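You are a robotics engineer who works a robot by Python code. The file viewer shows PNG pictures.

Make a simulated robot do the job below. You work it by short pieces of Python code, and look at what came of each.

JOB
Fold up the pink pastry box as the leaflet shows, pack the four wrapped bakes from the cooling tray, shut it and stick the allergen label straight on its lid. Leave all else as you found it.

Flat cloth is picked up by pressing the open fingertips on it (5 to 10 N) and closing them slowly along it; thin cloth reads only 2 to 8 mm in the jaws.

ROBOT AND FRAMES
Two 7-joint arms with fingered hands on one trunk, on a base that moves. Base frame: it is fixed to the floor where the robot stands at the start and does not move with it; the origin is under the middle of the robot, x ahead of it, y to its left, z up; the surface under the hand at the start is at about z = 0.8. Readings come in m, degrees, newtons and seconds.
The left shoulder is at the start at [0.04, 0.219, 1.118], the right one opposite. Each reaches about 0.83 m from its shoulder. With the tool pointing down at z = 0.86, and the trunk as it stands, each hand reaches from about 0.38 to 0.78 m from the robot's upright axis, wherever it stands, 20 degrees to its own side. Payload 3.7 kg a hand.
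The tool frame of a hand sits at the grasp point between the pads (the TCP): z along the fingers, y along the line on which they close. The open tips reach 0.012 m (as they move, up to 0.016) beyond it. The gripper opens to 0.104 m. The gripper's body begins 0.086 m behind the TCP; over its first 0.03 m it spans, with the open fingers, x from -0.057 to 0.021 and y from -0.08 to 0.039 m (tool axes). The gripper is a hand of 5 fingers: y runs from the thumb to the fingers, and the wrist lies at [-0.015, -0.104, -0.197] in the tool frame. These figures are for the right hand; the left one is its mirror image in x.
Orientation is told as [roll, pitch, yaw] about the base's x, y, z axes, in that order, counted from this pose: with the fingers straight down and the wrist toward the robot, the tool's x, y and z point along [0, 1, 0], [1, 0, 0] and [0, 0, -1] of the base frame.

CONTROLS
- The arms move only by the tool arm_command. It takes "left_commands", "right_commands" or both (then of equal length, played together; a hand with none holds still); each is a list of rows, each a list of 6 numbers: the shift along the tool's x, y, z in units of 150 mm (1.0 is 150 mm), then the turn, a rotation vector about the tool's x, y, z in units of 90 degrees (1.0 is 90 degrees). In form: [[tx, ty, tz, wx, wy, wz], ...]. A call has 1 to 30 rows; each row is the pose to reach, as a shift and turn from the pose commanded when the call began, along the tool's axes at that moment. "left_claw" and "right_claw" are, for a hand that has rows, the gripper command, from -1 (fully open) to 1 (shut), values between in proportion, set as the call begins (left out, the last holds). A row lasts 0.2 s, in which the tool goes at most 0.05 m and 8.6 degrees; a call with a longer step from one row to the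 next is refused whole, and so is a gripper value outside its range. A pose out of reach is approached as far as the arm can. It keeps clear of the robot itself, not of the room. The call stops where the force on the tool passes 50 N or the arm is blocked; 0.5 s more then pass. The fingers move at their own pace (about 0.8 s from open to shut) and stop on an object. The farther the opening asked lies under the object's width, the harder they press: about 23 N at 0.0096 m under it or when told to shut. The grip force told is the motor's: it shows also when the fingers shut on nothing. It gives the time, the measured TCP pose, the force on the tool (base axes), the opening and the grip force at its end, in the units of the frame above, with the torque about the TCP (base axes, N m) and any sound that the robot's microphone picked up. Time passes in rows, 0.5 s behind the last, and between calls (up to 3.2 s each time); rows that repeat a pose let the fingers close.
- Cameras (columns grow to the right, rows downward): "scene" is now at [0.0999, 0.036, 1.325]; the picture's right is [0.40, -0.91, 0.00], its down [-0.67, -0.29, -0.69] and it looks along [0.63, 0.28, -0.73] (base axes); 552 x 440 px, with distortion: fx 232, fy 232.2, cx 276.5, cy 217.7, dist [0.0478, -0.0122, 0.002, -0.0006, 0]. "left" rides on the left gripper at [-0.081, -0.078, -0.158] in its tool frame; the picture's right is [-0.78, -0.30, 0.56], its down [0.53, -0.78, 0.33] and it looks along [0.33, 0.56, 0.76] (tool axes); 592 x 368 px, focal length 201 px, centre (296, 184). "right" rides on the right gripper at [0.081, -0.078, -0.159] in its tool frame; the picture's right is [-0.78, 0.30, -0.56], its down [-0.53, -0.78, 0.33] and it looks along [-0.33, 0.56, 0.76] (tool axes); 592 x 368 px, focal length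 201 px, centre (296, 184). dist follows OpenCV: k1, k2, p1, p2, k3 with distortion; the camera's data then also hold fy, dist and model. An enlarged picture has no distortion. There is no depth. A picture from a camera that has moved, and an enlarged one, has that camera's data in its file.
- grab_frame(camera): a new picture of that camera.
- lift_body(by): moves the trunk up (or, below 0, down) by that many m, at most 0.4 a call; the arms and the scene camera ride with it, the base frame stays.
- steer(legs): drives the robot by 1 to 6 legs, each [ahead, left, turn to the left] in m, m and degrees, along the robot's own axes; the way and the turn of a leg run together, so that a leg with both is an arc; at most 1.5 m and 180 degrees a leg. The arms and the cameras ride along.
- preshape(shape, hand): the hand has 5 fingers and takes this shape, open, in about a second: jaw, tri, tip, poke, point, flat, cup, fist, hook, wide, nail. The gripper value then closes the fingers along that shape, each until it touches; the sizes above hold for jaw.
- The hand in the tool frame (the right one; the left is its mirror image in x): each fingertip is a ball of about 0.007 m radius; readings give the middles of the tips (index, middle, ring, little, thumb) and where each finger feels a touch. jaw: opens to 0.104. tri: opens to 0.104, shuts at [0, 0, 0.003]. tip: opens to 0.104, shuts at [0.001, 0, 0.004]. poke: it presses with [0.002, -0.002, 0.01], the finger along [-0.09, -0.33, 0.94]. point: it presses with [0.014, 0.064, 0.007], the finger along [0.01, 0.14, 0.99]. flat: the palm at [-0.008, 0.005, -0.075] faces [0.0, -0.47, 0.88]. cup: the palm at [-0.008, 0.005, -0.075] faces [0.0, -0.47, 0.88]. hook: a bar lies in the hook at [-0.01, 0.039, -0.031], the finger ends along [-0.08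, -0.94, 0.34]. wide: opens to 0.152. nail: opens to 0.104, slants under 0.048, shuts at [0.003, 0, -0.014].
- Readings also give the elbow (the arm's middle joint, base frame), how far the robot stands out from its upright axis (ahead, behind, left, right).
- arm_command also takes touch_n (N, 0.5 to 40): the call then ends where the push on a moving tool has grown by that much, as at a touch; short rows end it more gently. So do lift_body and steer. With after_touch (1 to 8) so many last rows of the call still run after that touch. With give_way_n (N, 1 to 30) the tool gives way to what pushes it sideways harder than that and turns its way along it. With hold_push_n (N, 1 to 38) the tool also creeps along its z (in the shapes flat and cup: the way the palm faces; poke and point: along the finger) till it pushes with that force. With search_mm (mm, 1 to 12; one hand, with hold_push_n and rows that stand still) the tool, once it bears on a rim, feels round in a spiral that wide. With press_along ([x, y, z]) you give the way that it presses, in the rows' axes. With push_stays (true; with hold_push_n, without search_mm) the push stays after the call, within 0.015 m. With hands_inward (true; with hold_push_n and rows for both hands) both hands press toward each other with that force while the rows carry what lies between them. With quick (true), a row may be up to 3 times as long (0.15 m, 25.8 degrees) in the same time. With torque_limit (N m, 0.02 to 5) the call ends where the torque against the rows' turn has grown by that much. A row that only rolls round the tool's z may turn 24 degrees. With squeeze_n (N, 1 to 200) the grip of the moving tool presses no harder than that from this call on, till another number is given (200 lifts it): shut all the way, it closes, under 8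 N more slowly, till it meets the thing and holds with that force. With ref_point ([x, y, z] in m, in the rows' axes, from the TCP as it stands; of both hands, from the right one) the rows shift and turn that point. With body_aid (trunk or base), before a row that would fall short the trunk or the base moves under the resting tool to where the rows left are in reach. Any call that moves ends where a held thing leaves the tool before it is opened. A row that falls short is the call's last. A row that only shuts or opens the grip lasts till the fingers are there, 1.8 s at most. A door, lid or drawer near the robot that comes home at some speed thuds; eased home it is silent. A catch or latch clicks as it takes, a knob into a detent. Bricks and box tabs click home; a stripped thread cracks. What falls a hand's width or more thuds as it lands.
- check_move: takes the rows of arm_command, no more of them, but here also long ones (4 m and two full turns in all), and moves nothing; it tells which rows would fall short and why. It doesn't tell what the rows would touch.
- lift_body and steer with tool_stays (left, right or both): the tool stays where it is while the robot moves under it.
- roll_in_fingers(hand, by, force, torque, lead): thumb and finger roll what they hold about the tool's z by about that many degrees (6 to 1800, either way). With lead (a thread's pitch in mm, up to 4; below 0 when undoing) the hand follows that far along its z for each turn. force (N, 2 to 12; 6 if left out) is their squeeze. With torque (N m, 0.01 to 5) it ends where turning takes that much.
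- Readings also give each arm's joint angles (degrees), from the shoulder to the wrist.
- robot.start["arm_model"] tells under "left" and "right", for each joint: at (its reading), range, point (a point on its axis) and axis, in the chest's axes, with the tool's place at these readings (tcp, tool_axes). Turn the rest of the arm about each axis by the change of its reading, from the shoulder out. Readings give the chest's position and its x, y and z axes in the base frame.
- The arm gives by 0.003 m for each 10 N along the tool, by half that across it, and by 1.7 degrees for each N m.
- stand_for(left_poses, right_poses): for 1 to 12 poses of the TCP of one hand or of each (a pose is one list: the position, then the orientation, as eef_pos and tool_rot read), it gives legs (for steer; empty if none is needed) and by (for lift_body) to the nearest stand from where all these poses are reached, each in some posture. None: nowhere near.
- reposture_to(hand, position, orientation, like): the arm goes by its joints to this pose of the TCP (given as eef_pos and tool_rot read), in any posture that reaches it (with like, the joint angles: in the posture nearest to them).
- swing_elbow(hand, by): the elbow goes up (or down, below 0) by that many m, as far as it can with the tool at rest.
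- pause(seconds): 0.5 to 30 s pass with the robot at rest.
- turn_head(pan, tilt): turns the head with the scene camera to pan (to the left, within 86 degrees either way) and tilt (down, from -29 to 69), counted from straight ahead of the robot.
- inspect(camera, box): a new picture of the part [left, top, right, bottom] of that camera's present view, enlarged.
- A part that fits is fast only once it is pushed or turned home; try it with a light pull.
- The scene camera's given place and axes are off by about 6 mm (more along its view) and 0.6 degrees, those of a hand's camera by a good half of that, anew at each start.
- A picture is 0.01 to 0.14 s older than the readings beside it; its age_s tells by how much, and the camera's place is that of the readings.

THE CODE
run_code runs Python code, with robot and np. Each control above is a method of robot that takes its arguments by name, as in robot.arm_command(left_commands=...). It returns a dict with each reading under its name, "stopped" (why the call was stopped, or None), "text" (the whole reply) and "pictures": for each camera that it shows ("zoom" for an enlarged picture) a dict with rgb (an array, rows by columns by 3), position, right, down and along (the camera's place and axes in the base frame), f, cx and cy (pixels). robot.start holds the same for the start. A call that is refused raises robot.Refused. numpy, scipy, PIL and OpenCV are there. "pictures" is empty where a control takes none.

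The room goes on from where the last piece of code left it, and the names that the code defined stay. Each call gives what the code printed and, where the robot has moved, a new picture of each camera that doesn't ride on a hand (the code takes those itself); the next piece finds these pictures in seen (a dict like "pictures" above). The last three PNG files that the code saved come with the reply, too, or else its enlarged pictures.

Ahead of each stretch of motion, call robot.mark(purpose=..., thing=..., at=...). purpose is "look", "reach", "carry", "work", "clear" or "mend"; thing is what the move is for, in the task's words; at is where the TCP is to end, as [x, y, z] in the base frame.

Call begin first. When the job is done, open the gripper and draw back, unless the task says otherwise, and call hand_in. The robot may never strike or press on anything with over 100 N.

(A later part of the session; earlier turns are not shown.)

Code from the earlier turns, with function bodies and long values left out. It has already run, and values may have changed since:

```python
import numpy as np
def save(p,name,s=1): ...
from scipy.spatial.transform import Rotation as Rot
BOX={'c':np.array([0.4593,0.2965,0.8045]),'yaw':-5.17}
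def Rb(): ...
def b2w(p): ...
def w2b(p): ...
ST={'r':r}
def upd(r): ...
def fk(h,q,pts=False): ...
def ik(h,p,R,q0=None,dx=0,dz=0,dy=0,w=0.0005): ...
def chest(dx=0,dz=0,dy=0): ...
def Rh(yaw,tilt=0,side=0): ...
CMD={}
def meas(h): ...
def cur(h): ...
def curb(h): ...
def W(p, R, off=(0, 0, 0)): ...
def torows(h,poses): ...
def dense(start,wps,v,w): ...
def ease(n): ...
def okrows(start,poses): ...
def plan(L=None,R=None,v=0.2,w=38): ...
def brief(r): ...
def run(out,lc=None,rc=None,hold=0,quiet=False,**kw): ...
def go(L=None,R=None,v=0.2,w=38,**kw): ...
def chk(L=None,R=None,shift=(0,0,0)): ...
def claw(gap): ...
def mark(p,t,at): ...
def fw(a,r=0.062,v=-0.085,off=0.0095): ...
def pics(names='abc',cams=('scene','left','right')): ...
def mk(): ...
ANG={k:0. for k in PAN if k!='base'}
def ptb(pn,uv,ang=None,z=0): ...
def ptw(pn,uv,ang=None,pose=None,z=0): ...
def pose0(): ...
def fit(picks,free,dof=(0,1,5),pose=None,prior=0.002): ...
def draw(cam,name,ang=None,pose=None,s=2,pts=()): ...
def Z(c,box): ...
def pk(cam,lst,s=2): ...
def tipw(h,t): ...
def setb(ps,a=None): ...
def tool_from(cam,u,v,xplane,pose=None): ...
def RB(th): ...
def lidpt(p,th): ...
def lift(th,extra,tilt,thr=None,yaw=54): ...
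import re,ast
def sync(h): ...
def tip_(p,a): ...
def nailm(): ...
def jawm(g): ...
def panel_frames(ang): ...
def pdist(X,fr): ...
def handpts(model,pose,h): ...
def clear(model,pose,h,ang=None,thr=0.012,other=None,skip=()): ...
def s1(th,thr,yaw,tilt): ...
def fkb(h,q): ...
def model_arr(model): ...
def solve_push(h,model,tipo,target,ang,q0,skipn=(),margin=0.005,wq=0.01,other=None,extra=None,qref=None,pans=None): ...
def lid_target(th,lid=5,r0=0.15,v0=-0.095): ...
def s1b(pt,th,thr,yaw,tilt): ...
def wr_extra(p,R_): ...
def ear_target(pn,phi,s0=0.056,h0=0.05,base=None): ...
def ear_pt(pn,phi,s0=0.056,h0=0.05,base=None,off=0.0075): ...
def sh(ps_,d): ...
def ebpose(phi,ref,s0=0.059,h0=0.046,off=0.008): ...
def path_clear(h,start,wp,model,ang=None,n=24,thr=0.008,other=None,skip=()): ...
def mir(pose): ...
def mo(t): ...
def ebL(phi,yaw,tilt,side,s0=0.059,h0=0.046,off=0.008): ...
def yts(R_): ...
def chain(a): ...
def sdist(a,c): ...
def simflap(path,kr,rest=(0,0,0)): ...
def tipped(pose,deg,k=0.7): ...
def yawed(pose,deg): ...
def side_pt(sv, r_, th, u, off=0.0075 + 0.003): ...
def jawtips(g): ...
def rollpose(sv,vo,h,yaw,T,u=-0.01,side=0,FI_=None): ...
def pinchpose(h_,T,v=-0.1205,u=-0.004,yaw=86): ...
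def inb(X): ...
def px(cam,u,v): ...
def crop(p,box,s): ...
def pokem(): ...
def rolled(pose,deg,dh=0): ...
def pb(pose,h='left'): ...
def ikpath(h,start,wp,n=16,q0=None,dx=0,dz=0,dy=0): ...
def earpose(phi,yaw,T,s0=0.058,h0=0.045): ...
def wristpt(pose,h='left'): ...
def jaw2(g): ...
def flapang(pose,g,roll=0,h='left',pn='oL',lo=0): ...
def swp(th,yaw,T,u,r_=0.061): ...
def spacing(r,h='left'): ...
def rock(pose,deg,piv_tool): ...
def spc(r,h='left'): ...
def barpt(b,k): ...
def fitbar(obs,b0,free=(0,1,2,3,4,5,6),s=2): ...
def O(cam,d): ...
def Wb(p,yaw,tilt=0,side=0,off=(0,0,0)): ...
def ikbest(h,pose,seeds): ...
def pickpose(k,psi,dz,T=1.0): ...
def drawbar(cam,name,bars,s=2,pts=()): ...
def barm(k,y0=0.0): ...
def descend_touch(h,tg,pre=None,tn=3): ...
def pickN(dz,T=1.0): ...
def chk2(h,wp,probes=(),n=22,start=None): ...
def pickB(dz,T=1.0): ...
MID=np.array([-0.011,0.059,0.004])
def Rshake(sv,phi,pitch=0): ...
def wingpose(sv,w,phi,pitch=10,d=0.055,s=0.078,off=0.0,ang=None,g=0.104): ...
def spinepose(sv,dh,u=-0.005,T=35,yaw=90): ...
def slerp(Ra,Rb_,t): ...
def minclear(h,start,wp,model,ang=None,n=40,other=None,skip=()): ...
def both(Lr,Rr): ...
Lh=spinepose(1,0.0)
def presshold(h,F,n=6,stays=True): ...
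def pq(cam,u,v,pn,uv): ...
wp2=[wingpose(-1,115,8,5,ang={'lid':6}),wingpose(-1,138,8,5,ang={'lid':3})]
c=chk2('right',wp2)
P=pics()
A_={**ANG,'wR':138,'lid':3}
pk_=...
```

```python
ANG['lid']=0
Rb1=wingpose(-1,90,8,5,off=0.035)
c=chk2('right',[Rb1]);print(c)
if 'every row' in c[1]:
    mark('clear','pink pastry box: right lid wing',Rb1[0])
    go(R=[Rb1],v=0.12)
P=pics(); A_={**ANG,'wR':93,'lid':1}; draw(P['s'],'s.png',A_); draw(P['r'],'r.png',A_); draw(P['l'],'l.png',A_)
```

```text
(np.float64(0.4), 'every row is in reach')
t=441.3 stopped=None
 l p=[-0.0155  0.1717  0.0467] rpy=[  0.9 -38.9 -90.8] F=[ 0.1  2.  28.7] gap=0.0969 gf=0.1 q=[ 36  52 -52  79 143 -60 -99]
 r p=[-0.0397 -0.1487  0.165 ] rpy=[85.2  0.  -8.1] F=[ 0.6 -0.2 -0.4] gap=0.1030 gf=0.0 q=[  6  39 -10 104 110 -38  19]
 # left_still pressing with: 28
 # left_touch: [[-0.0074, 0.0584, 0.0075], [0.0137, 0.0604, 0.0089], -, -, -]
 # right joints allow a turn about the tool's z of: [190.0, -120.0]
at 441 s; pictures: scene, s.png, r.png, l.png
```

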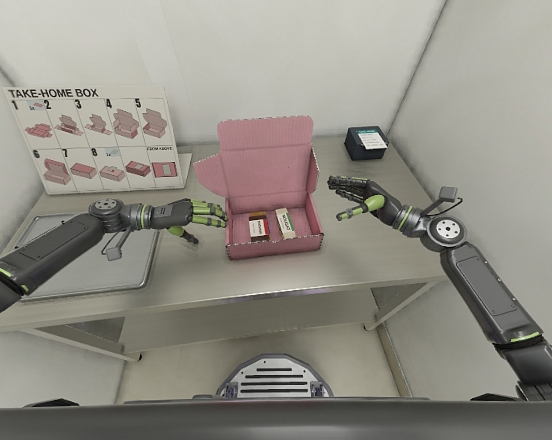

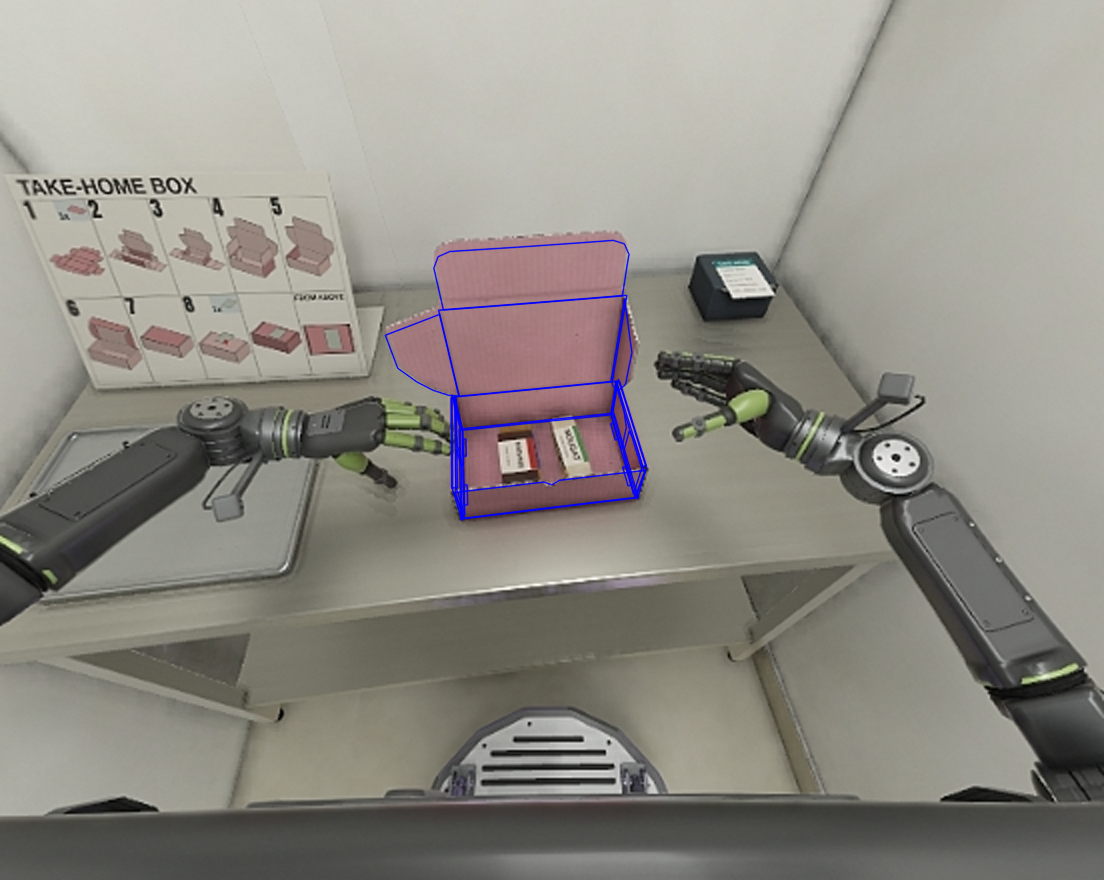

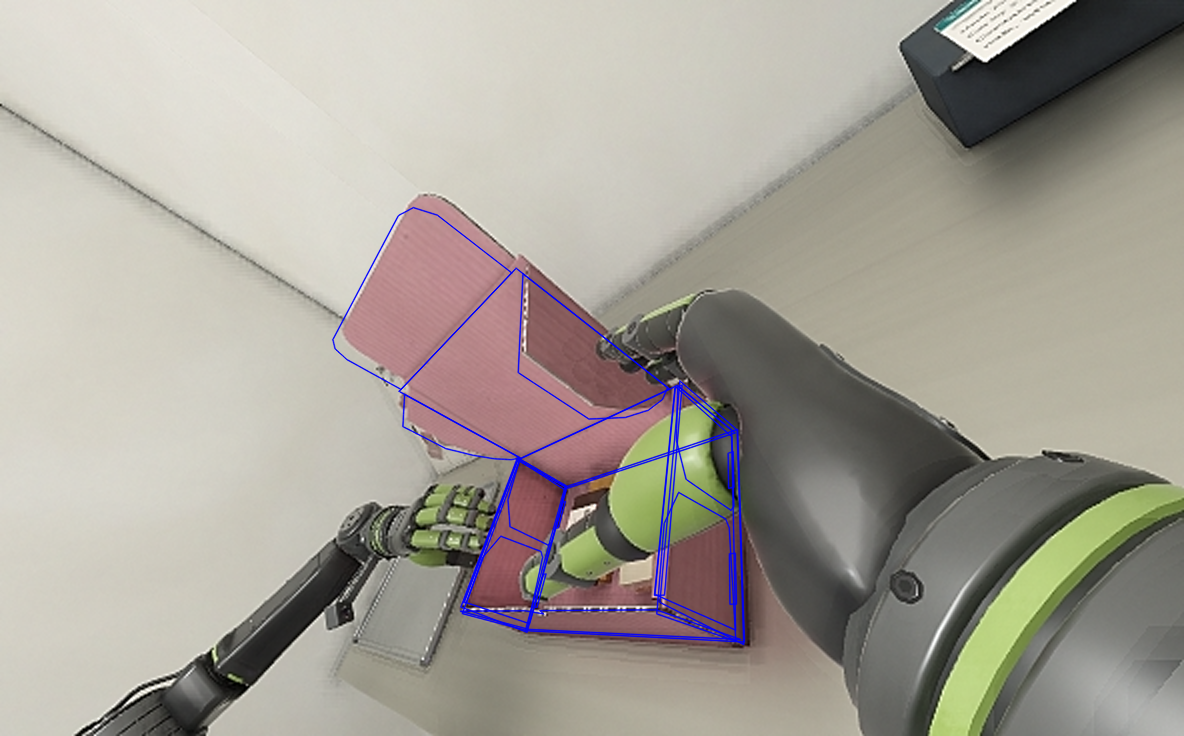

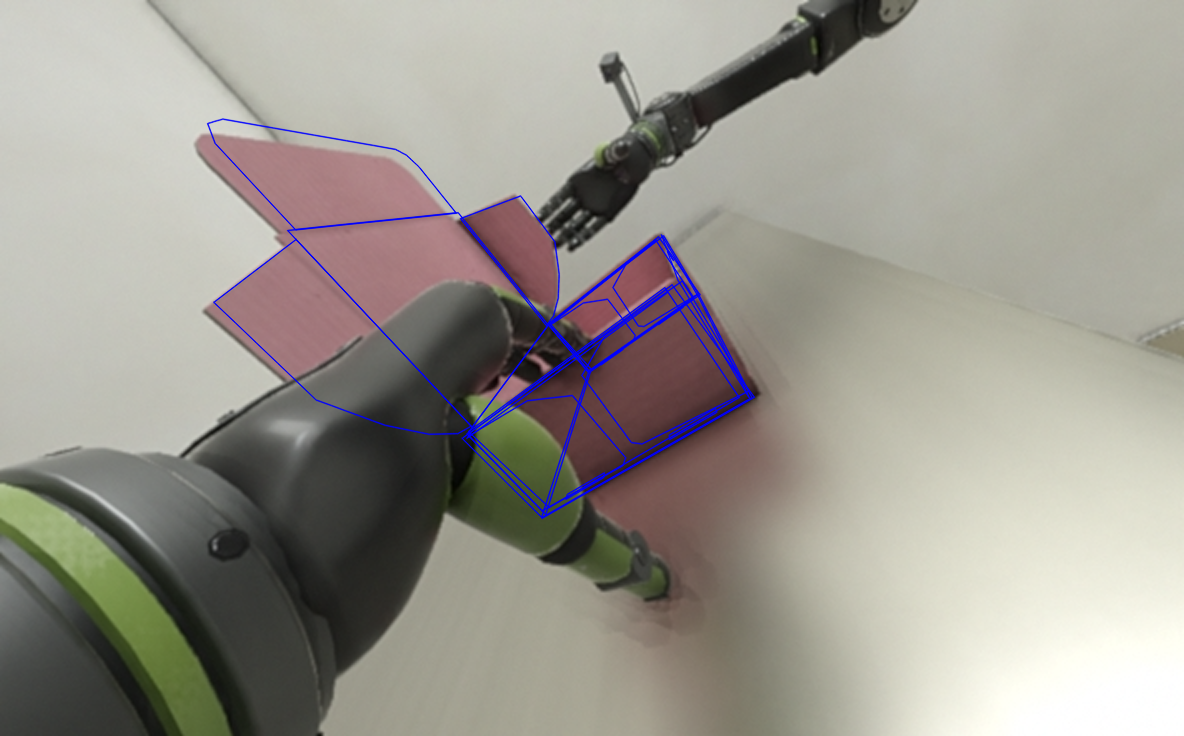

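```python
Zs=Z('scene',[280,135,340,205]); Zr=Z('right',[240,110,380,230])
A_={**ANG,'wR':90,'lid':-2.3}
save(Zs,'a.png',2); draw(Zs,'b.png',A_); draw(Zr,'c.png',A_)
```

```text
at 441 s; pictures: a.png, b.png, c.png
```

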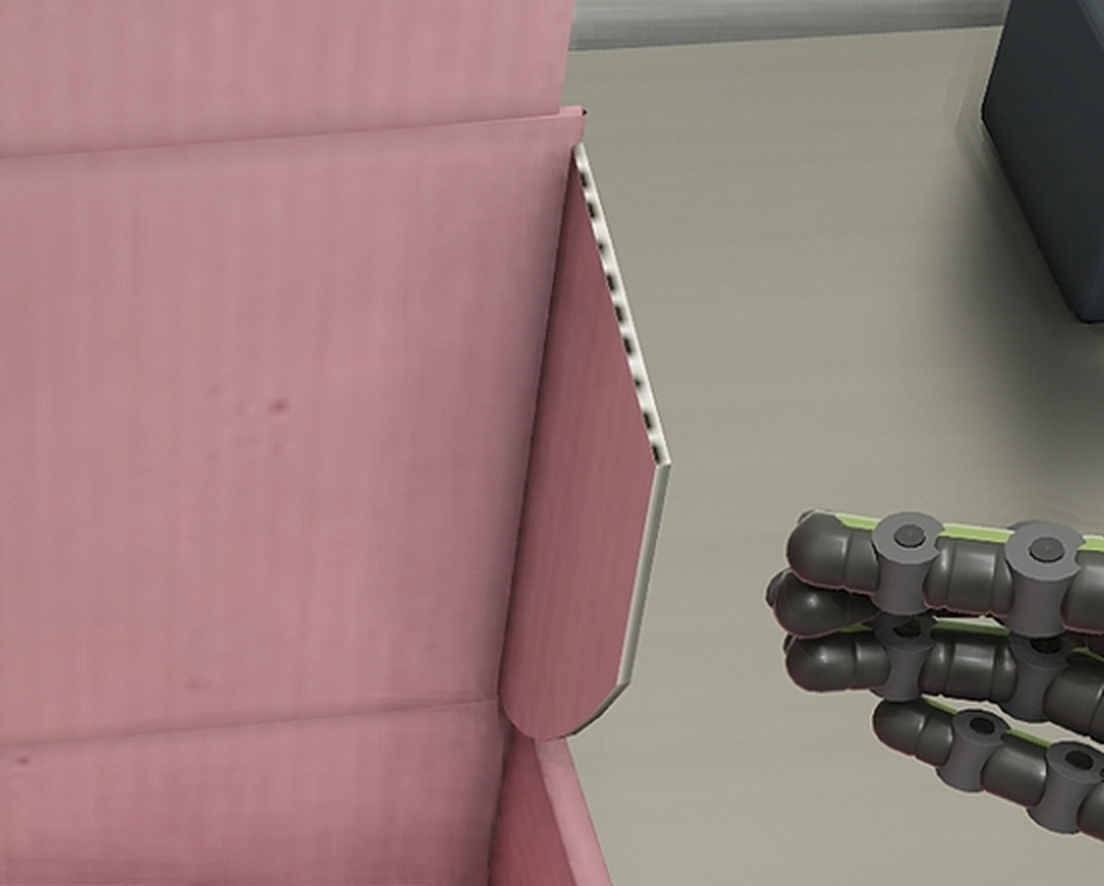

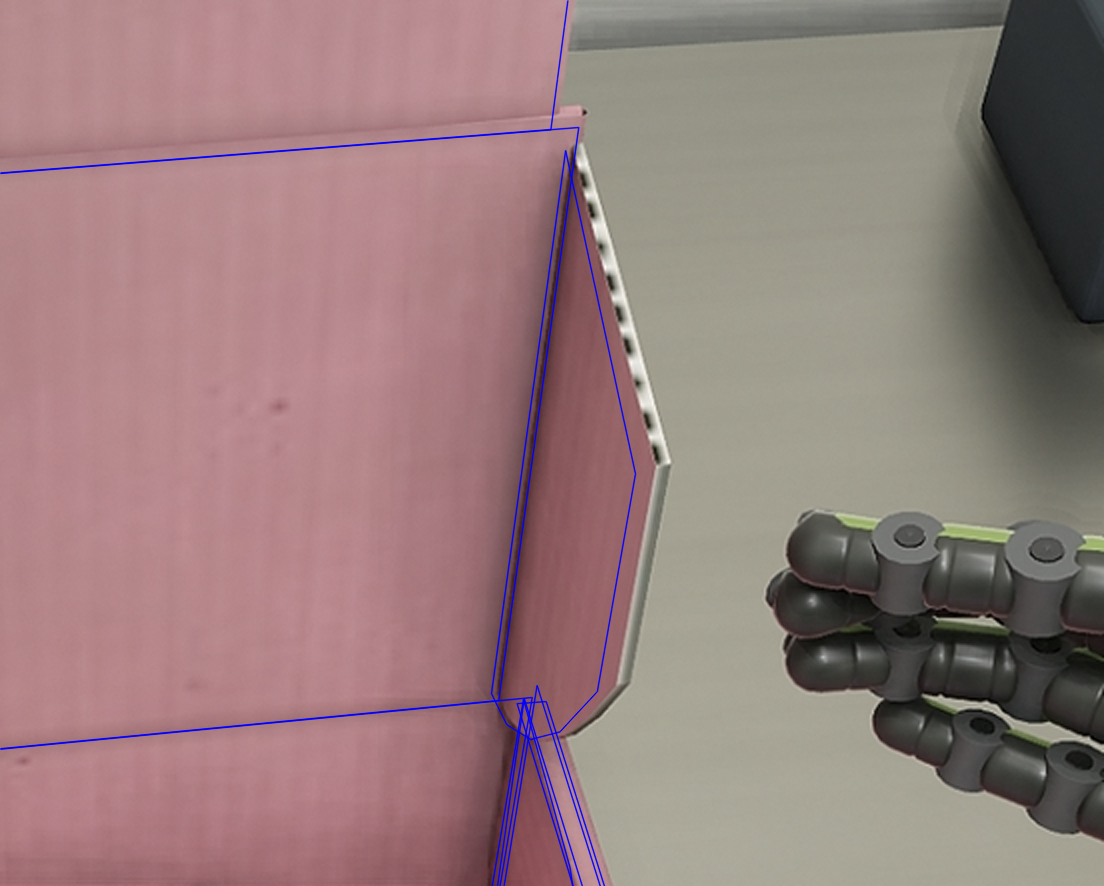

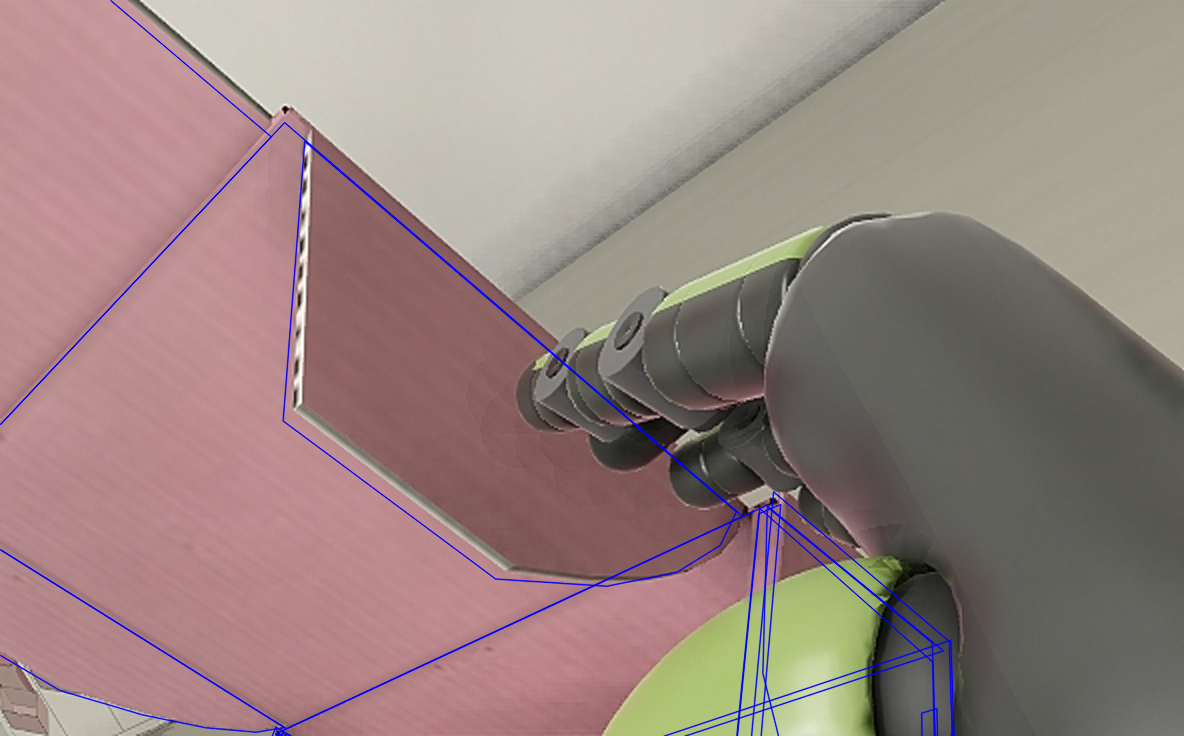

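```python
ANG.update(lid=-2.3,wR=88.0)
sync('left')
print('L cmd',pb(cur('left')),'meas',pb(meas('left')))
Rsp=W([-0.012,-0.1225,0.0815+0.007],Rh(90,32),MID)
Rsp1=(Rsp[0]+[0,0,0.02],Rsp[1])
Rmid=(b2w([-0.035,-0.175,0.125]),slerp(cur('right')[1],Rsp[1],0.6) if False else Rot.from_matrix(cur('right')[1]).__mul__(Rot.from_rotvec(0.6*Rot.from_matrix(cur('right')[1].T@Rsp[1]).as_rotvec())).as_matrix())
wpR=[Rmid,Rsp1,Rsp]
def rmid(A,B,s): return A@Rot.from_rotvec(s*Rot.from_matrix(A.T@B).as_rotvec()).as_matrix()
Lw0=wingpose(1,0,6,5,off=0.008)
Lpre=(Lw0[0]+Rb()@np.array([0.002,0.04,0]),Lw0[1])
Lup=(spinepose(1,0.012)[0]+Rb()@np.array([0,0.004,0]),cur('left')[1])
Lmid=(b2w([-0.005,0.222,0.125]),rmid(Lup[1],Lpre[1],0.55))
wpL=[Lup,Lmid,Lpre,Lw0]
print(pb(Lw0),pb(Lpre))
print('R',minclear('right',cur('right'),wpR,jaw2(0.104)),chk2('right',wpR))
print('L',minclear('left',Lup,wpL[1:],jaw2(0.104)),chk2('left',wpL))
wl=[wingpose(1,w,8,5,ang={'lid':l}) for w,l in ((30,0),(60,3),(90,5),(115,5),(143,1))]
print(chk2('left',wpL+wl,n=29))
```

```text
L cmd (array([-0.0166,  0.172 ,  0.0252]), array([-90.8,  38.9,   0.9])) meas (array([-0.0155,  0.1717,  0.0467]), array([-90.8,  38.9,   0.9]))
(array([0.0373, 0.1643, 0.1654]), array([  6.,   0., -85.])) (array([0.0393, 0.2043, 0.1654]), array([  6.,   0., -85.]))
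R {'miD/wR': (12, np.float64(0.72)), 'riD/wR': (7, np.float64(0.82)), 'liD/wR': (8, np.float64(0.95)), 'ixD/eFR': (5, np.float64(1.0)), 'ixD/oR': (3, np.float64(1.0)), 'miD/oR': (3, np.float64(1.0)), 'riD/oR': (6, np.float64(1.0)), 'ixD/sR': (2, np.float64(1.0)), 'miD/sR': (2, np.float64(1.0)), 'riD/sR': (6, np.float64(1.0)), 'ixD/iR': (3, np.float64(1.0)), 'miD/iR': (3, np.float64(1.0)), 'riD/iR': (7, np.float64(1.0))} (np.float64(2.9), 'every row is in reach')
L {'ixD/wL': (8, np.float64(1.0)), 'miD/wL': (8, np.float64(1.0)), 'riD/wL': (8, np.float64(1.0))} (np.float64(3.1), 'every row is in reach')
(np.float64(3.9), 'every row is in reach')
at 441 s; pictures: scene
```

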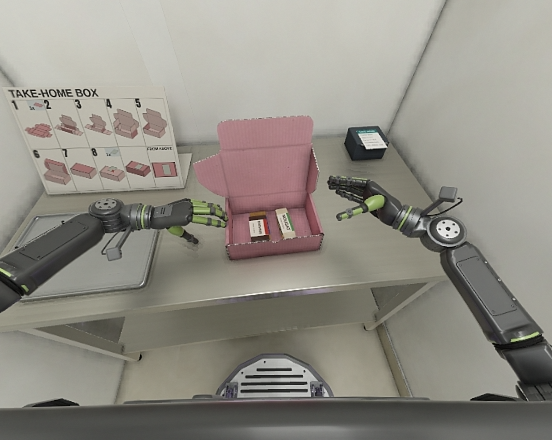

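```python
def sync2(h,Rc):
    t=robot.check_move(**{h+'_commands':[[0,0,0,0,0,0]]})['text']
    m=re.search(r'fingertips at the last pose[^\[]*(\[\[.*?\]\])',t)
    T=np.array(ast.literal_eval(m.group(1)));F=np.array(ST['r'][h+'_fingertips'])
    Rk,_=Rot.align_vectors(T-T.mean(0),F-F.mean(0))
    print('kabsch',yts(Rb().T@Rk.as_matrix()).round(1),'assumed',yts(Rb().T@Rc).round(1))
    CMD[h]=(T.mean(0)-Rc@F.mean(0),Rc)
sync2('left',Lh[1]); print(pb(cur('left')))
Lup=(spinepose(1,0.012)[0]+Rb()@np.array([0,0.004,0]),Lh[1])
Lmid=(b2w([-0.005,0.222,0.125]),rmid(Lup[1],Lpre[1],0.55))
wpL=[Lup,Lmid,Lpre]
cL=chk2('left',wpL);cR=chk2('right',wpR);print(cL,cR)
if 'every row' in cL[1] and 'every row' in cR[1]:
    mark('reach','pink pastry box: right wall and left lid wing',Lpre[0])
    go(L=wpL,R=wpR,v=0.15)
    CMD.pop('left',None);print(sync('left'),pb(cur('left')),pb(Lpre))
P=pics(); draw(P['s'],'s.png'); draw(P['r'],'r.png'); draw(P['l'],'l.png')
```

```text
kabsch [-90.1  35.4   0.3] assumed [-90.  35.   0.]
(array([-0.0169,  0.1734,  0.0272]), array([-90.,  35.,   0.]))
(np.float64(2.9), 'every row is in reach') (np.float64(2.9), 'every row is in reach')
t=446.3 stopped=None
 l p=[0.0386 0.2051 0.1644] rpy=[-85.1   0.    6.1] F=[-1.2 -0.1  0. ] gap=0.0958 gf=0.2 q=[  5  56 -19 104 140 -17   0]
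 r p=[-0.0264 -0.1746  0.0617] rpy=[  0.2 -32.4  89.6] F=[ 0.1  0.5 -0.8] gap=0.1030 gf=0.1 q=[ 39  28 -20  61 103 -96 -88]
 # left joints allow a turn about the tool's z of: [120.0, -20.0]
 # right joints allow a turn about the tool's z of: [240.0, -90.0]
[ 0.0003 -0.0006  0.0013] (array([0.0387, 0.2045, 0.1657]), array([  6.1,   0. , -85.1])) (array([0.0393, 0.2043, 0.1654]), array([  6.,   0., -85.]))
at 448 s; pictures: scene, s.png, r.png, l.png
```

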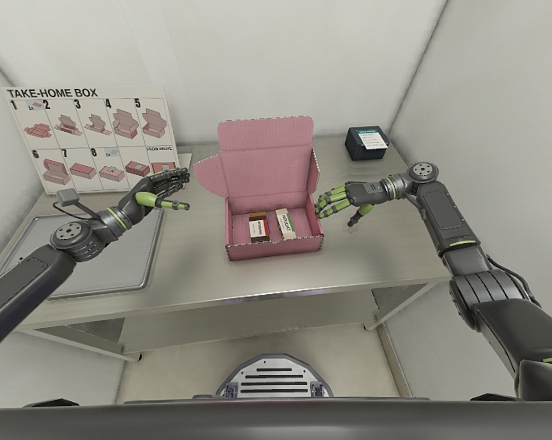

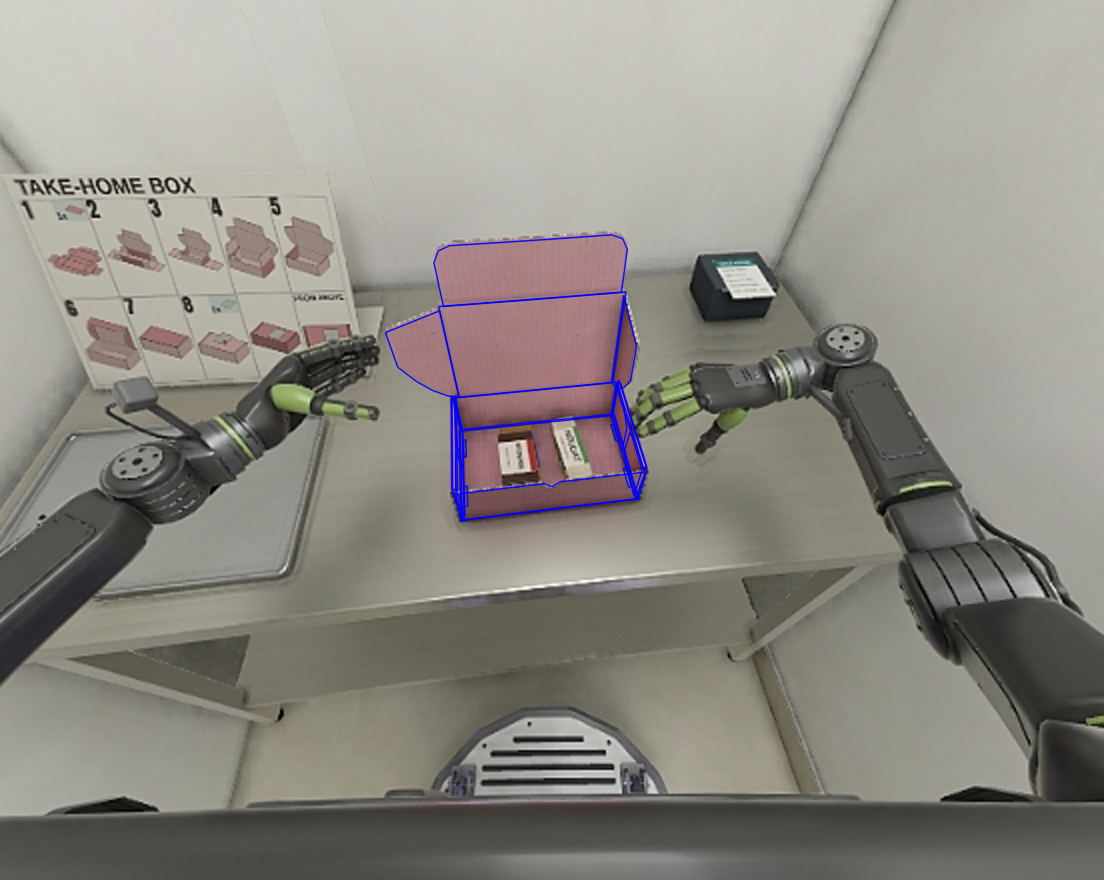

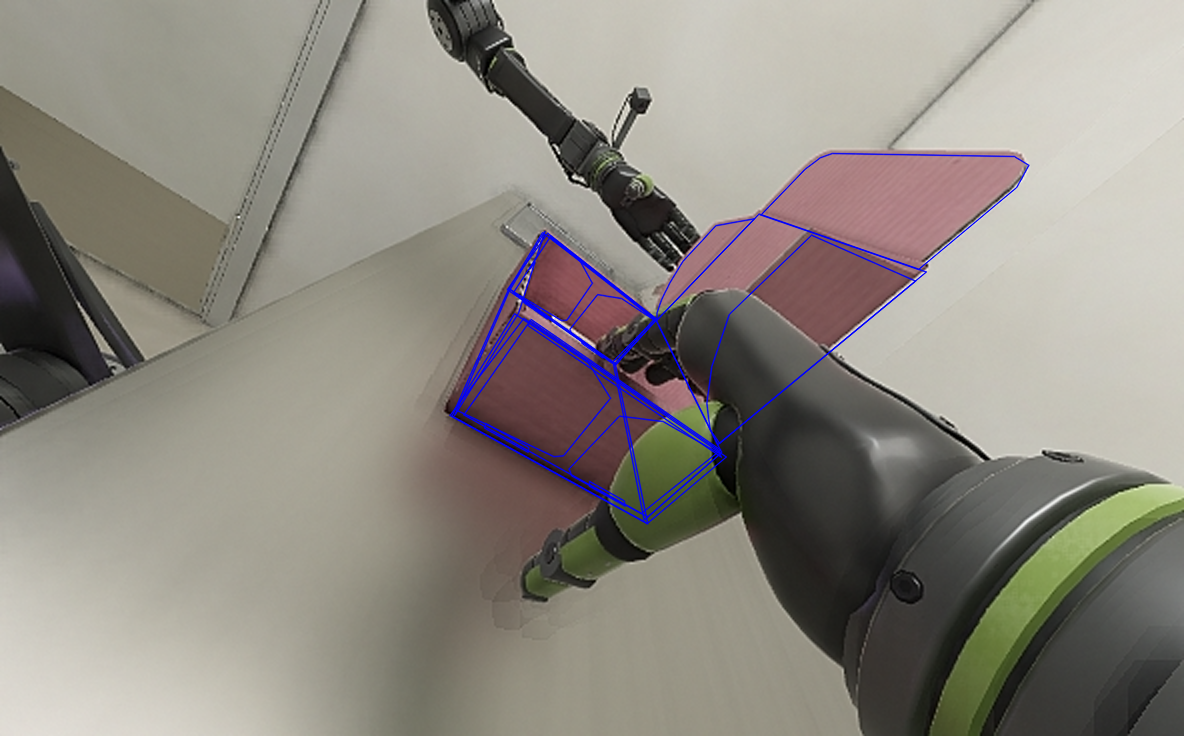

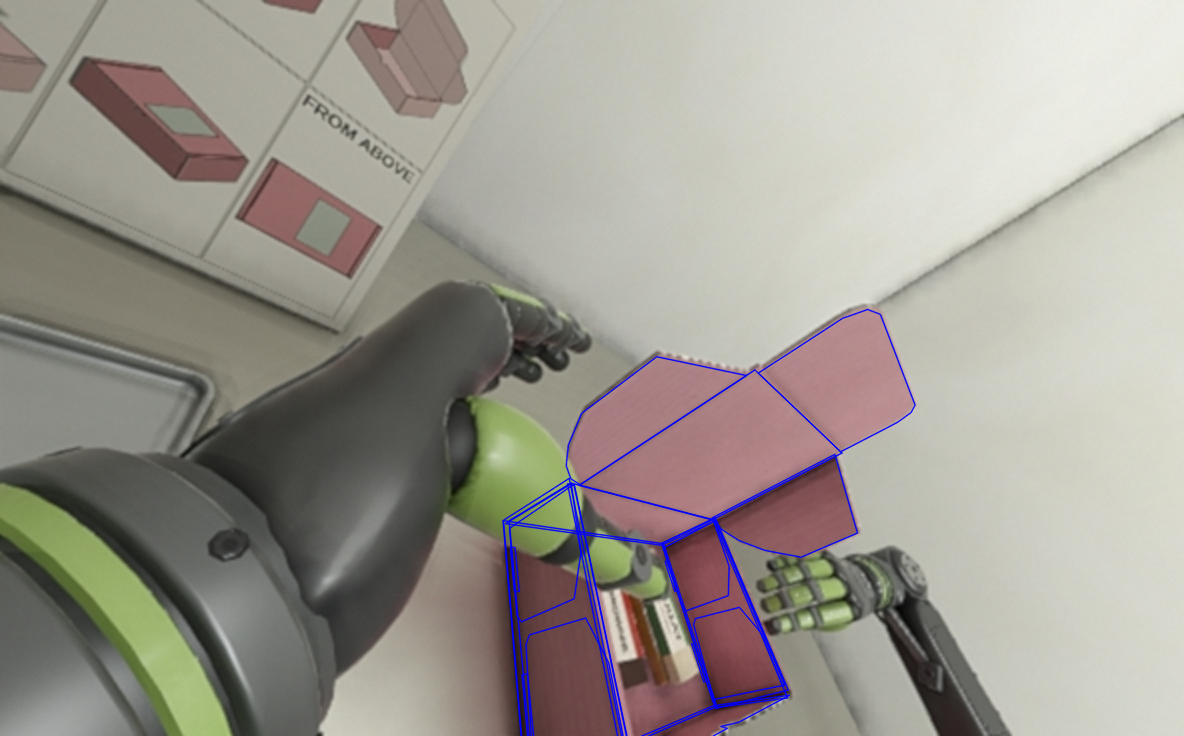

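```python
print(ST['r']['left_fingertips']); print(ST['r']['right_fingertips'])
print(w2b(np.array([tipw('right',t) for t in ST['r']['right_fingertips']])).round(4) if False else '')
p,R_=meas('right');print(w2b(p+np.array(ST['r']['right_fingertips'])@R_.T).round(4))
mark('work','pink pastry box (hold it down)',Rsp[0])
presshold('right',28)
p,R_=meas('right');print(w2b(p+np.array(ST['r']['right_fingertips'])@R_.T).round(4))
print(ST['r']['left_fingertips'])
```

```text
[[-0.0062, 0.058, 0.0039], [0.011, 0.0579, 0.0041], [0.0277, 0.0584, 0.0], [0.0431, 0.0552, -0.0174], [0.0002, -0.0588, 0.0017]]
[[0.0064, 0.0567, 0.0045], [-0.0108, 0.0594, 0.004], [-0.0268, 0.0591, 0.0002], [-0.0431, 0.0555, -0.0179], [0.0009, -0.0589, 0.0021]]

[[-0.0325 -0.1243  0.0883]
 [-0.0153 -0.1224  0.0901]
 [ 0.0007 -0.1248  0.0931]
 [ 0.017  -0.1376  0.1064]
 [-0.0276 -0.2232  0.0284]]
t=449.4 stopped=None
 l p=[0.0363 0.2035 0.1649] rpy=[-85.1  -0.1   6.1] F=[ 0.1  0.2 -0.3] gap=0.0958 gf=0.0 q=[  5  55 -19 103 140 -17   0]
 r p=[-0.0239 -0.1759  0.0461] rpy=[ -1.  -35.2  90.2] F=[-0.5 -2.7 19.5] gap=0.0994 gf=0.0 q=[ 39  26 -19  55 104 -97 -93]
 # left_mean force: [0.04, 0.14, 0.09]
 # right_mean force: [0.64, -3.01, 11.63]
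 # right_still pressing with: 28
 # right_touch: [[0.0089, 0.066, 0.006], [-0.0113, 0.0653, 0.0055], [-0.0309, 0.0643, 0.0058], -, -]
 # right joints allow a turn about the tool's z of: [250.0, -80.0]
[[-0.0303 -0.1256  0.0784]
 [-0.0138 -0.1207  0.0823]
 [ 0.0033 -0.1256  0.0811]
 [ 0.0187 -0.1411  0.0933]
 [-0.0246 -0.2228  0.0104]]
[[-0.0062, 0.058, 0.0039], [0.011, 0.0579, 0.0041], [0.0277, 0.0584, 0.0], [0.0431, 0.0552, -0.0174], [0.0002, -0.0588, 0.0017]]
at 449 s; pictures: scene
```

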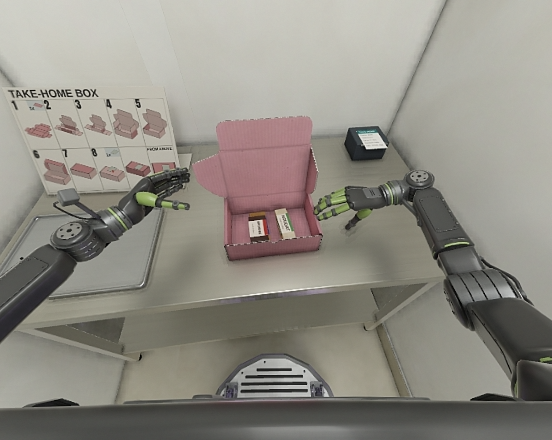

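```python
P=pics(); Zs=Z('scene',[215,170,345,270]); Zl=Z('left',[320,240,450,368]); Zr=Z('right',[215,105,370,270])
draw(Zs,'a.png'); draw(Zl,'b.png'); draw(Zr,'c.png')
```

```text
at 453 s; pictures: a.png, b.png, c.png
```

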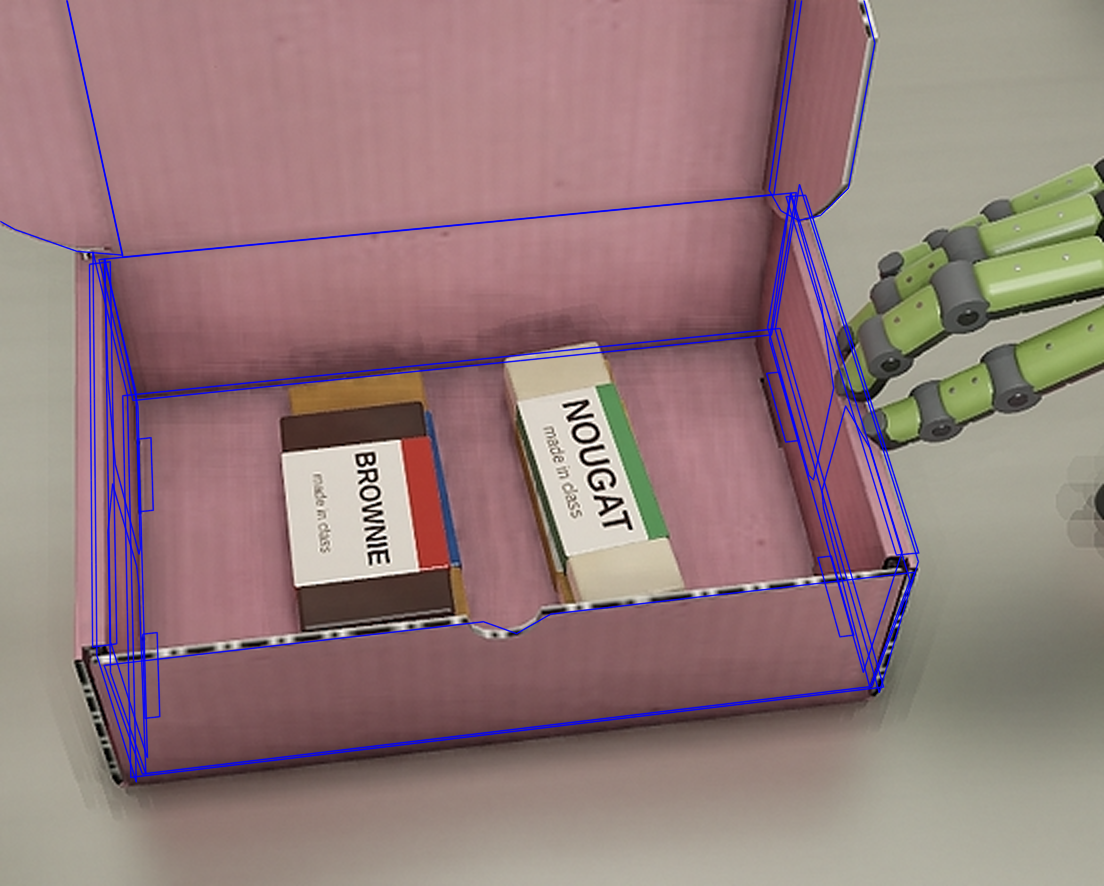

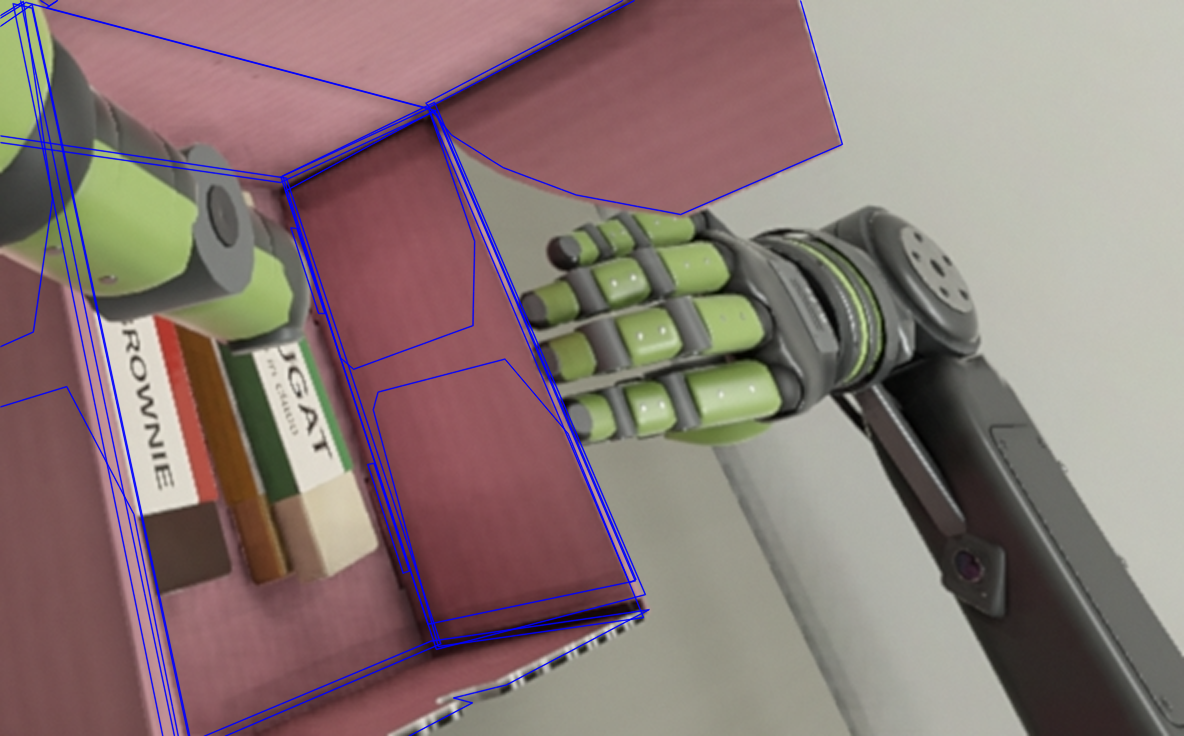

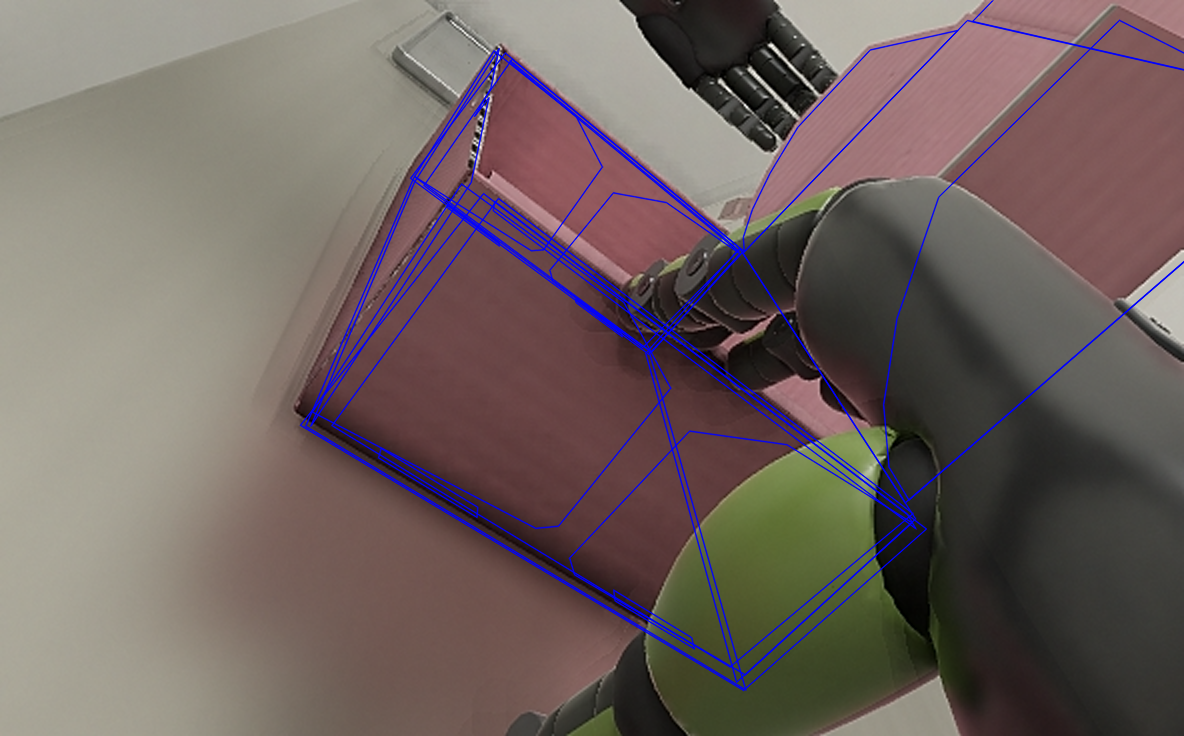

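```python
BOX['c']=BOX['c']+Rb()@np.array([0,0.003,0])
Lw0=wingpose(1,0,6,5,off=0.006,g=0.102)
c=chk2('left',[Lw0]);print(c,minclear('left',cur('left'),[Lw0],jaw2(0.102)))
if 'every row' in c[1]:
    mark('reach','pink pastry box: left lid wing',Lw0[0])
    go(L=[Lw0],v=0.1)
p,R_=meas('right');print(w2b(p+np.array(ST['r']['right_fingertips'])@R_.T).round(4))
P=pics(); draw(P['s'],'s.png'); draw(P['r'],'r.png'); draw(P['l'],'l.png')
```

```text
(np.float64(0.2), 'every row is in reach') {'ixD/wL': (6, np.float64(0.67)), 'miD/wL': (6, np.float64(0.77)), 'riD/wL': (6, np.float64(0.82)), 'liD/wL': (12, np.float64(1.0))}
t=457.0 stopped=None
 l p=[0.0361 0.1651 0.165 ] rpy=[-85.1  -0.1   6.1] F=[ 0.2 -0.4 -0.1] gap=0.0958 gf=0.1 q=[ 11  55 -28 106 136 -10   4]
 r p=[-0.0235 -0.1759  0.0436] rpy=[ -1.8 -35.8  91.1] F=[ 1.3 -0.5 27.3] gap=0.0994 gf=0.2 q=[ 39  26 -19  54 104 -97 -95]
 # right_still pressing with: 28
 # right_touch: [[0.0063, 0.0626, 0.0052], [-0.0112, 0.0665, 0.0076], [-0.0308, 0.0639, 0.0058], -, -]
 # left joints allow a turn about the tool's z of: [170.0, -10.0]
[[-0.0307 -0.126   0.0763]
 [-0.0143 -0.1223  0.0809]
 [ 0.0025 -0.1269  0.0796]
 [ 0.0183 -0.1413  0.0917]
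 [-0.0235 -0.2224  0.0074]]
at 458 s; pictures: scene, s.png, r.png, l.png
```

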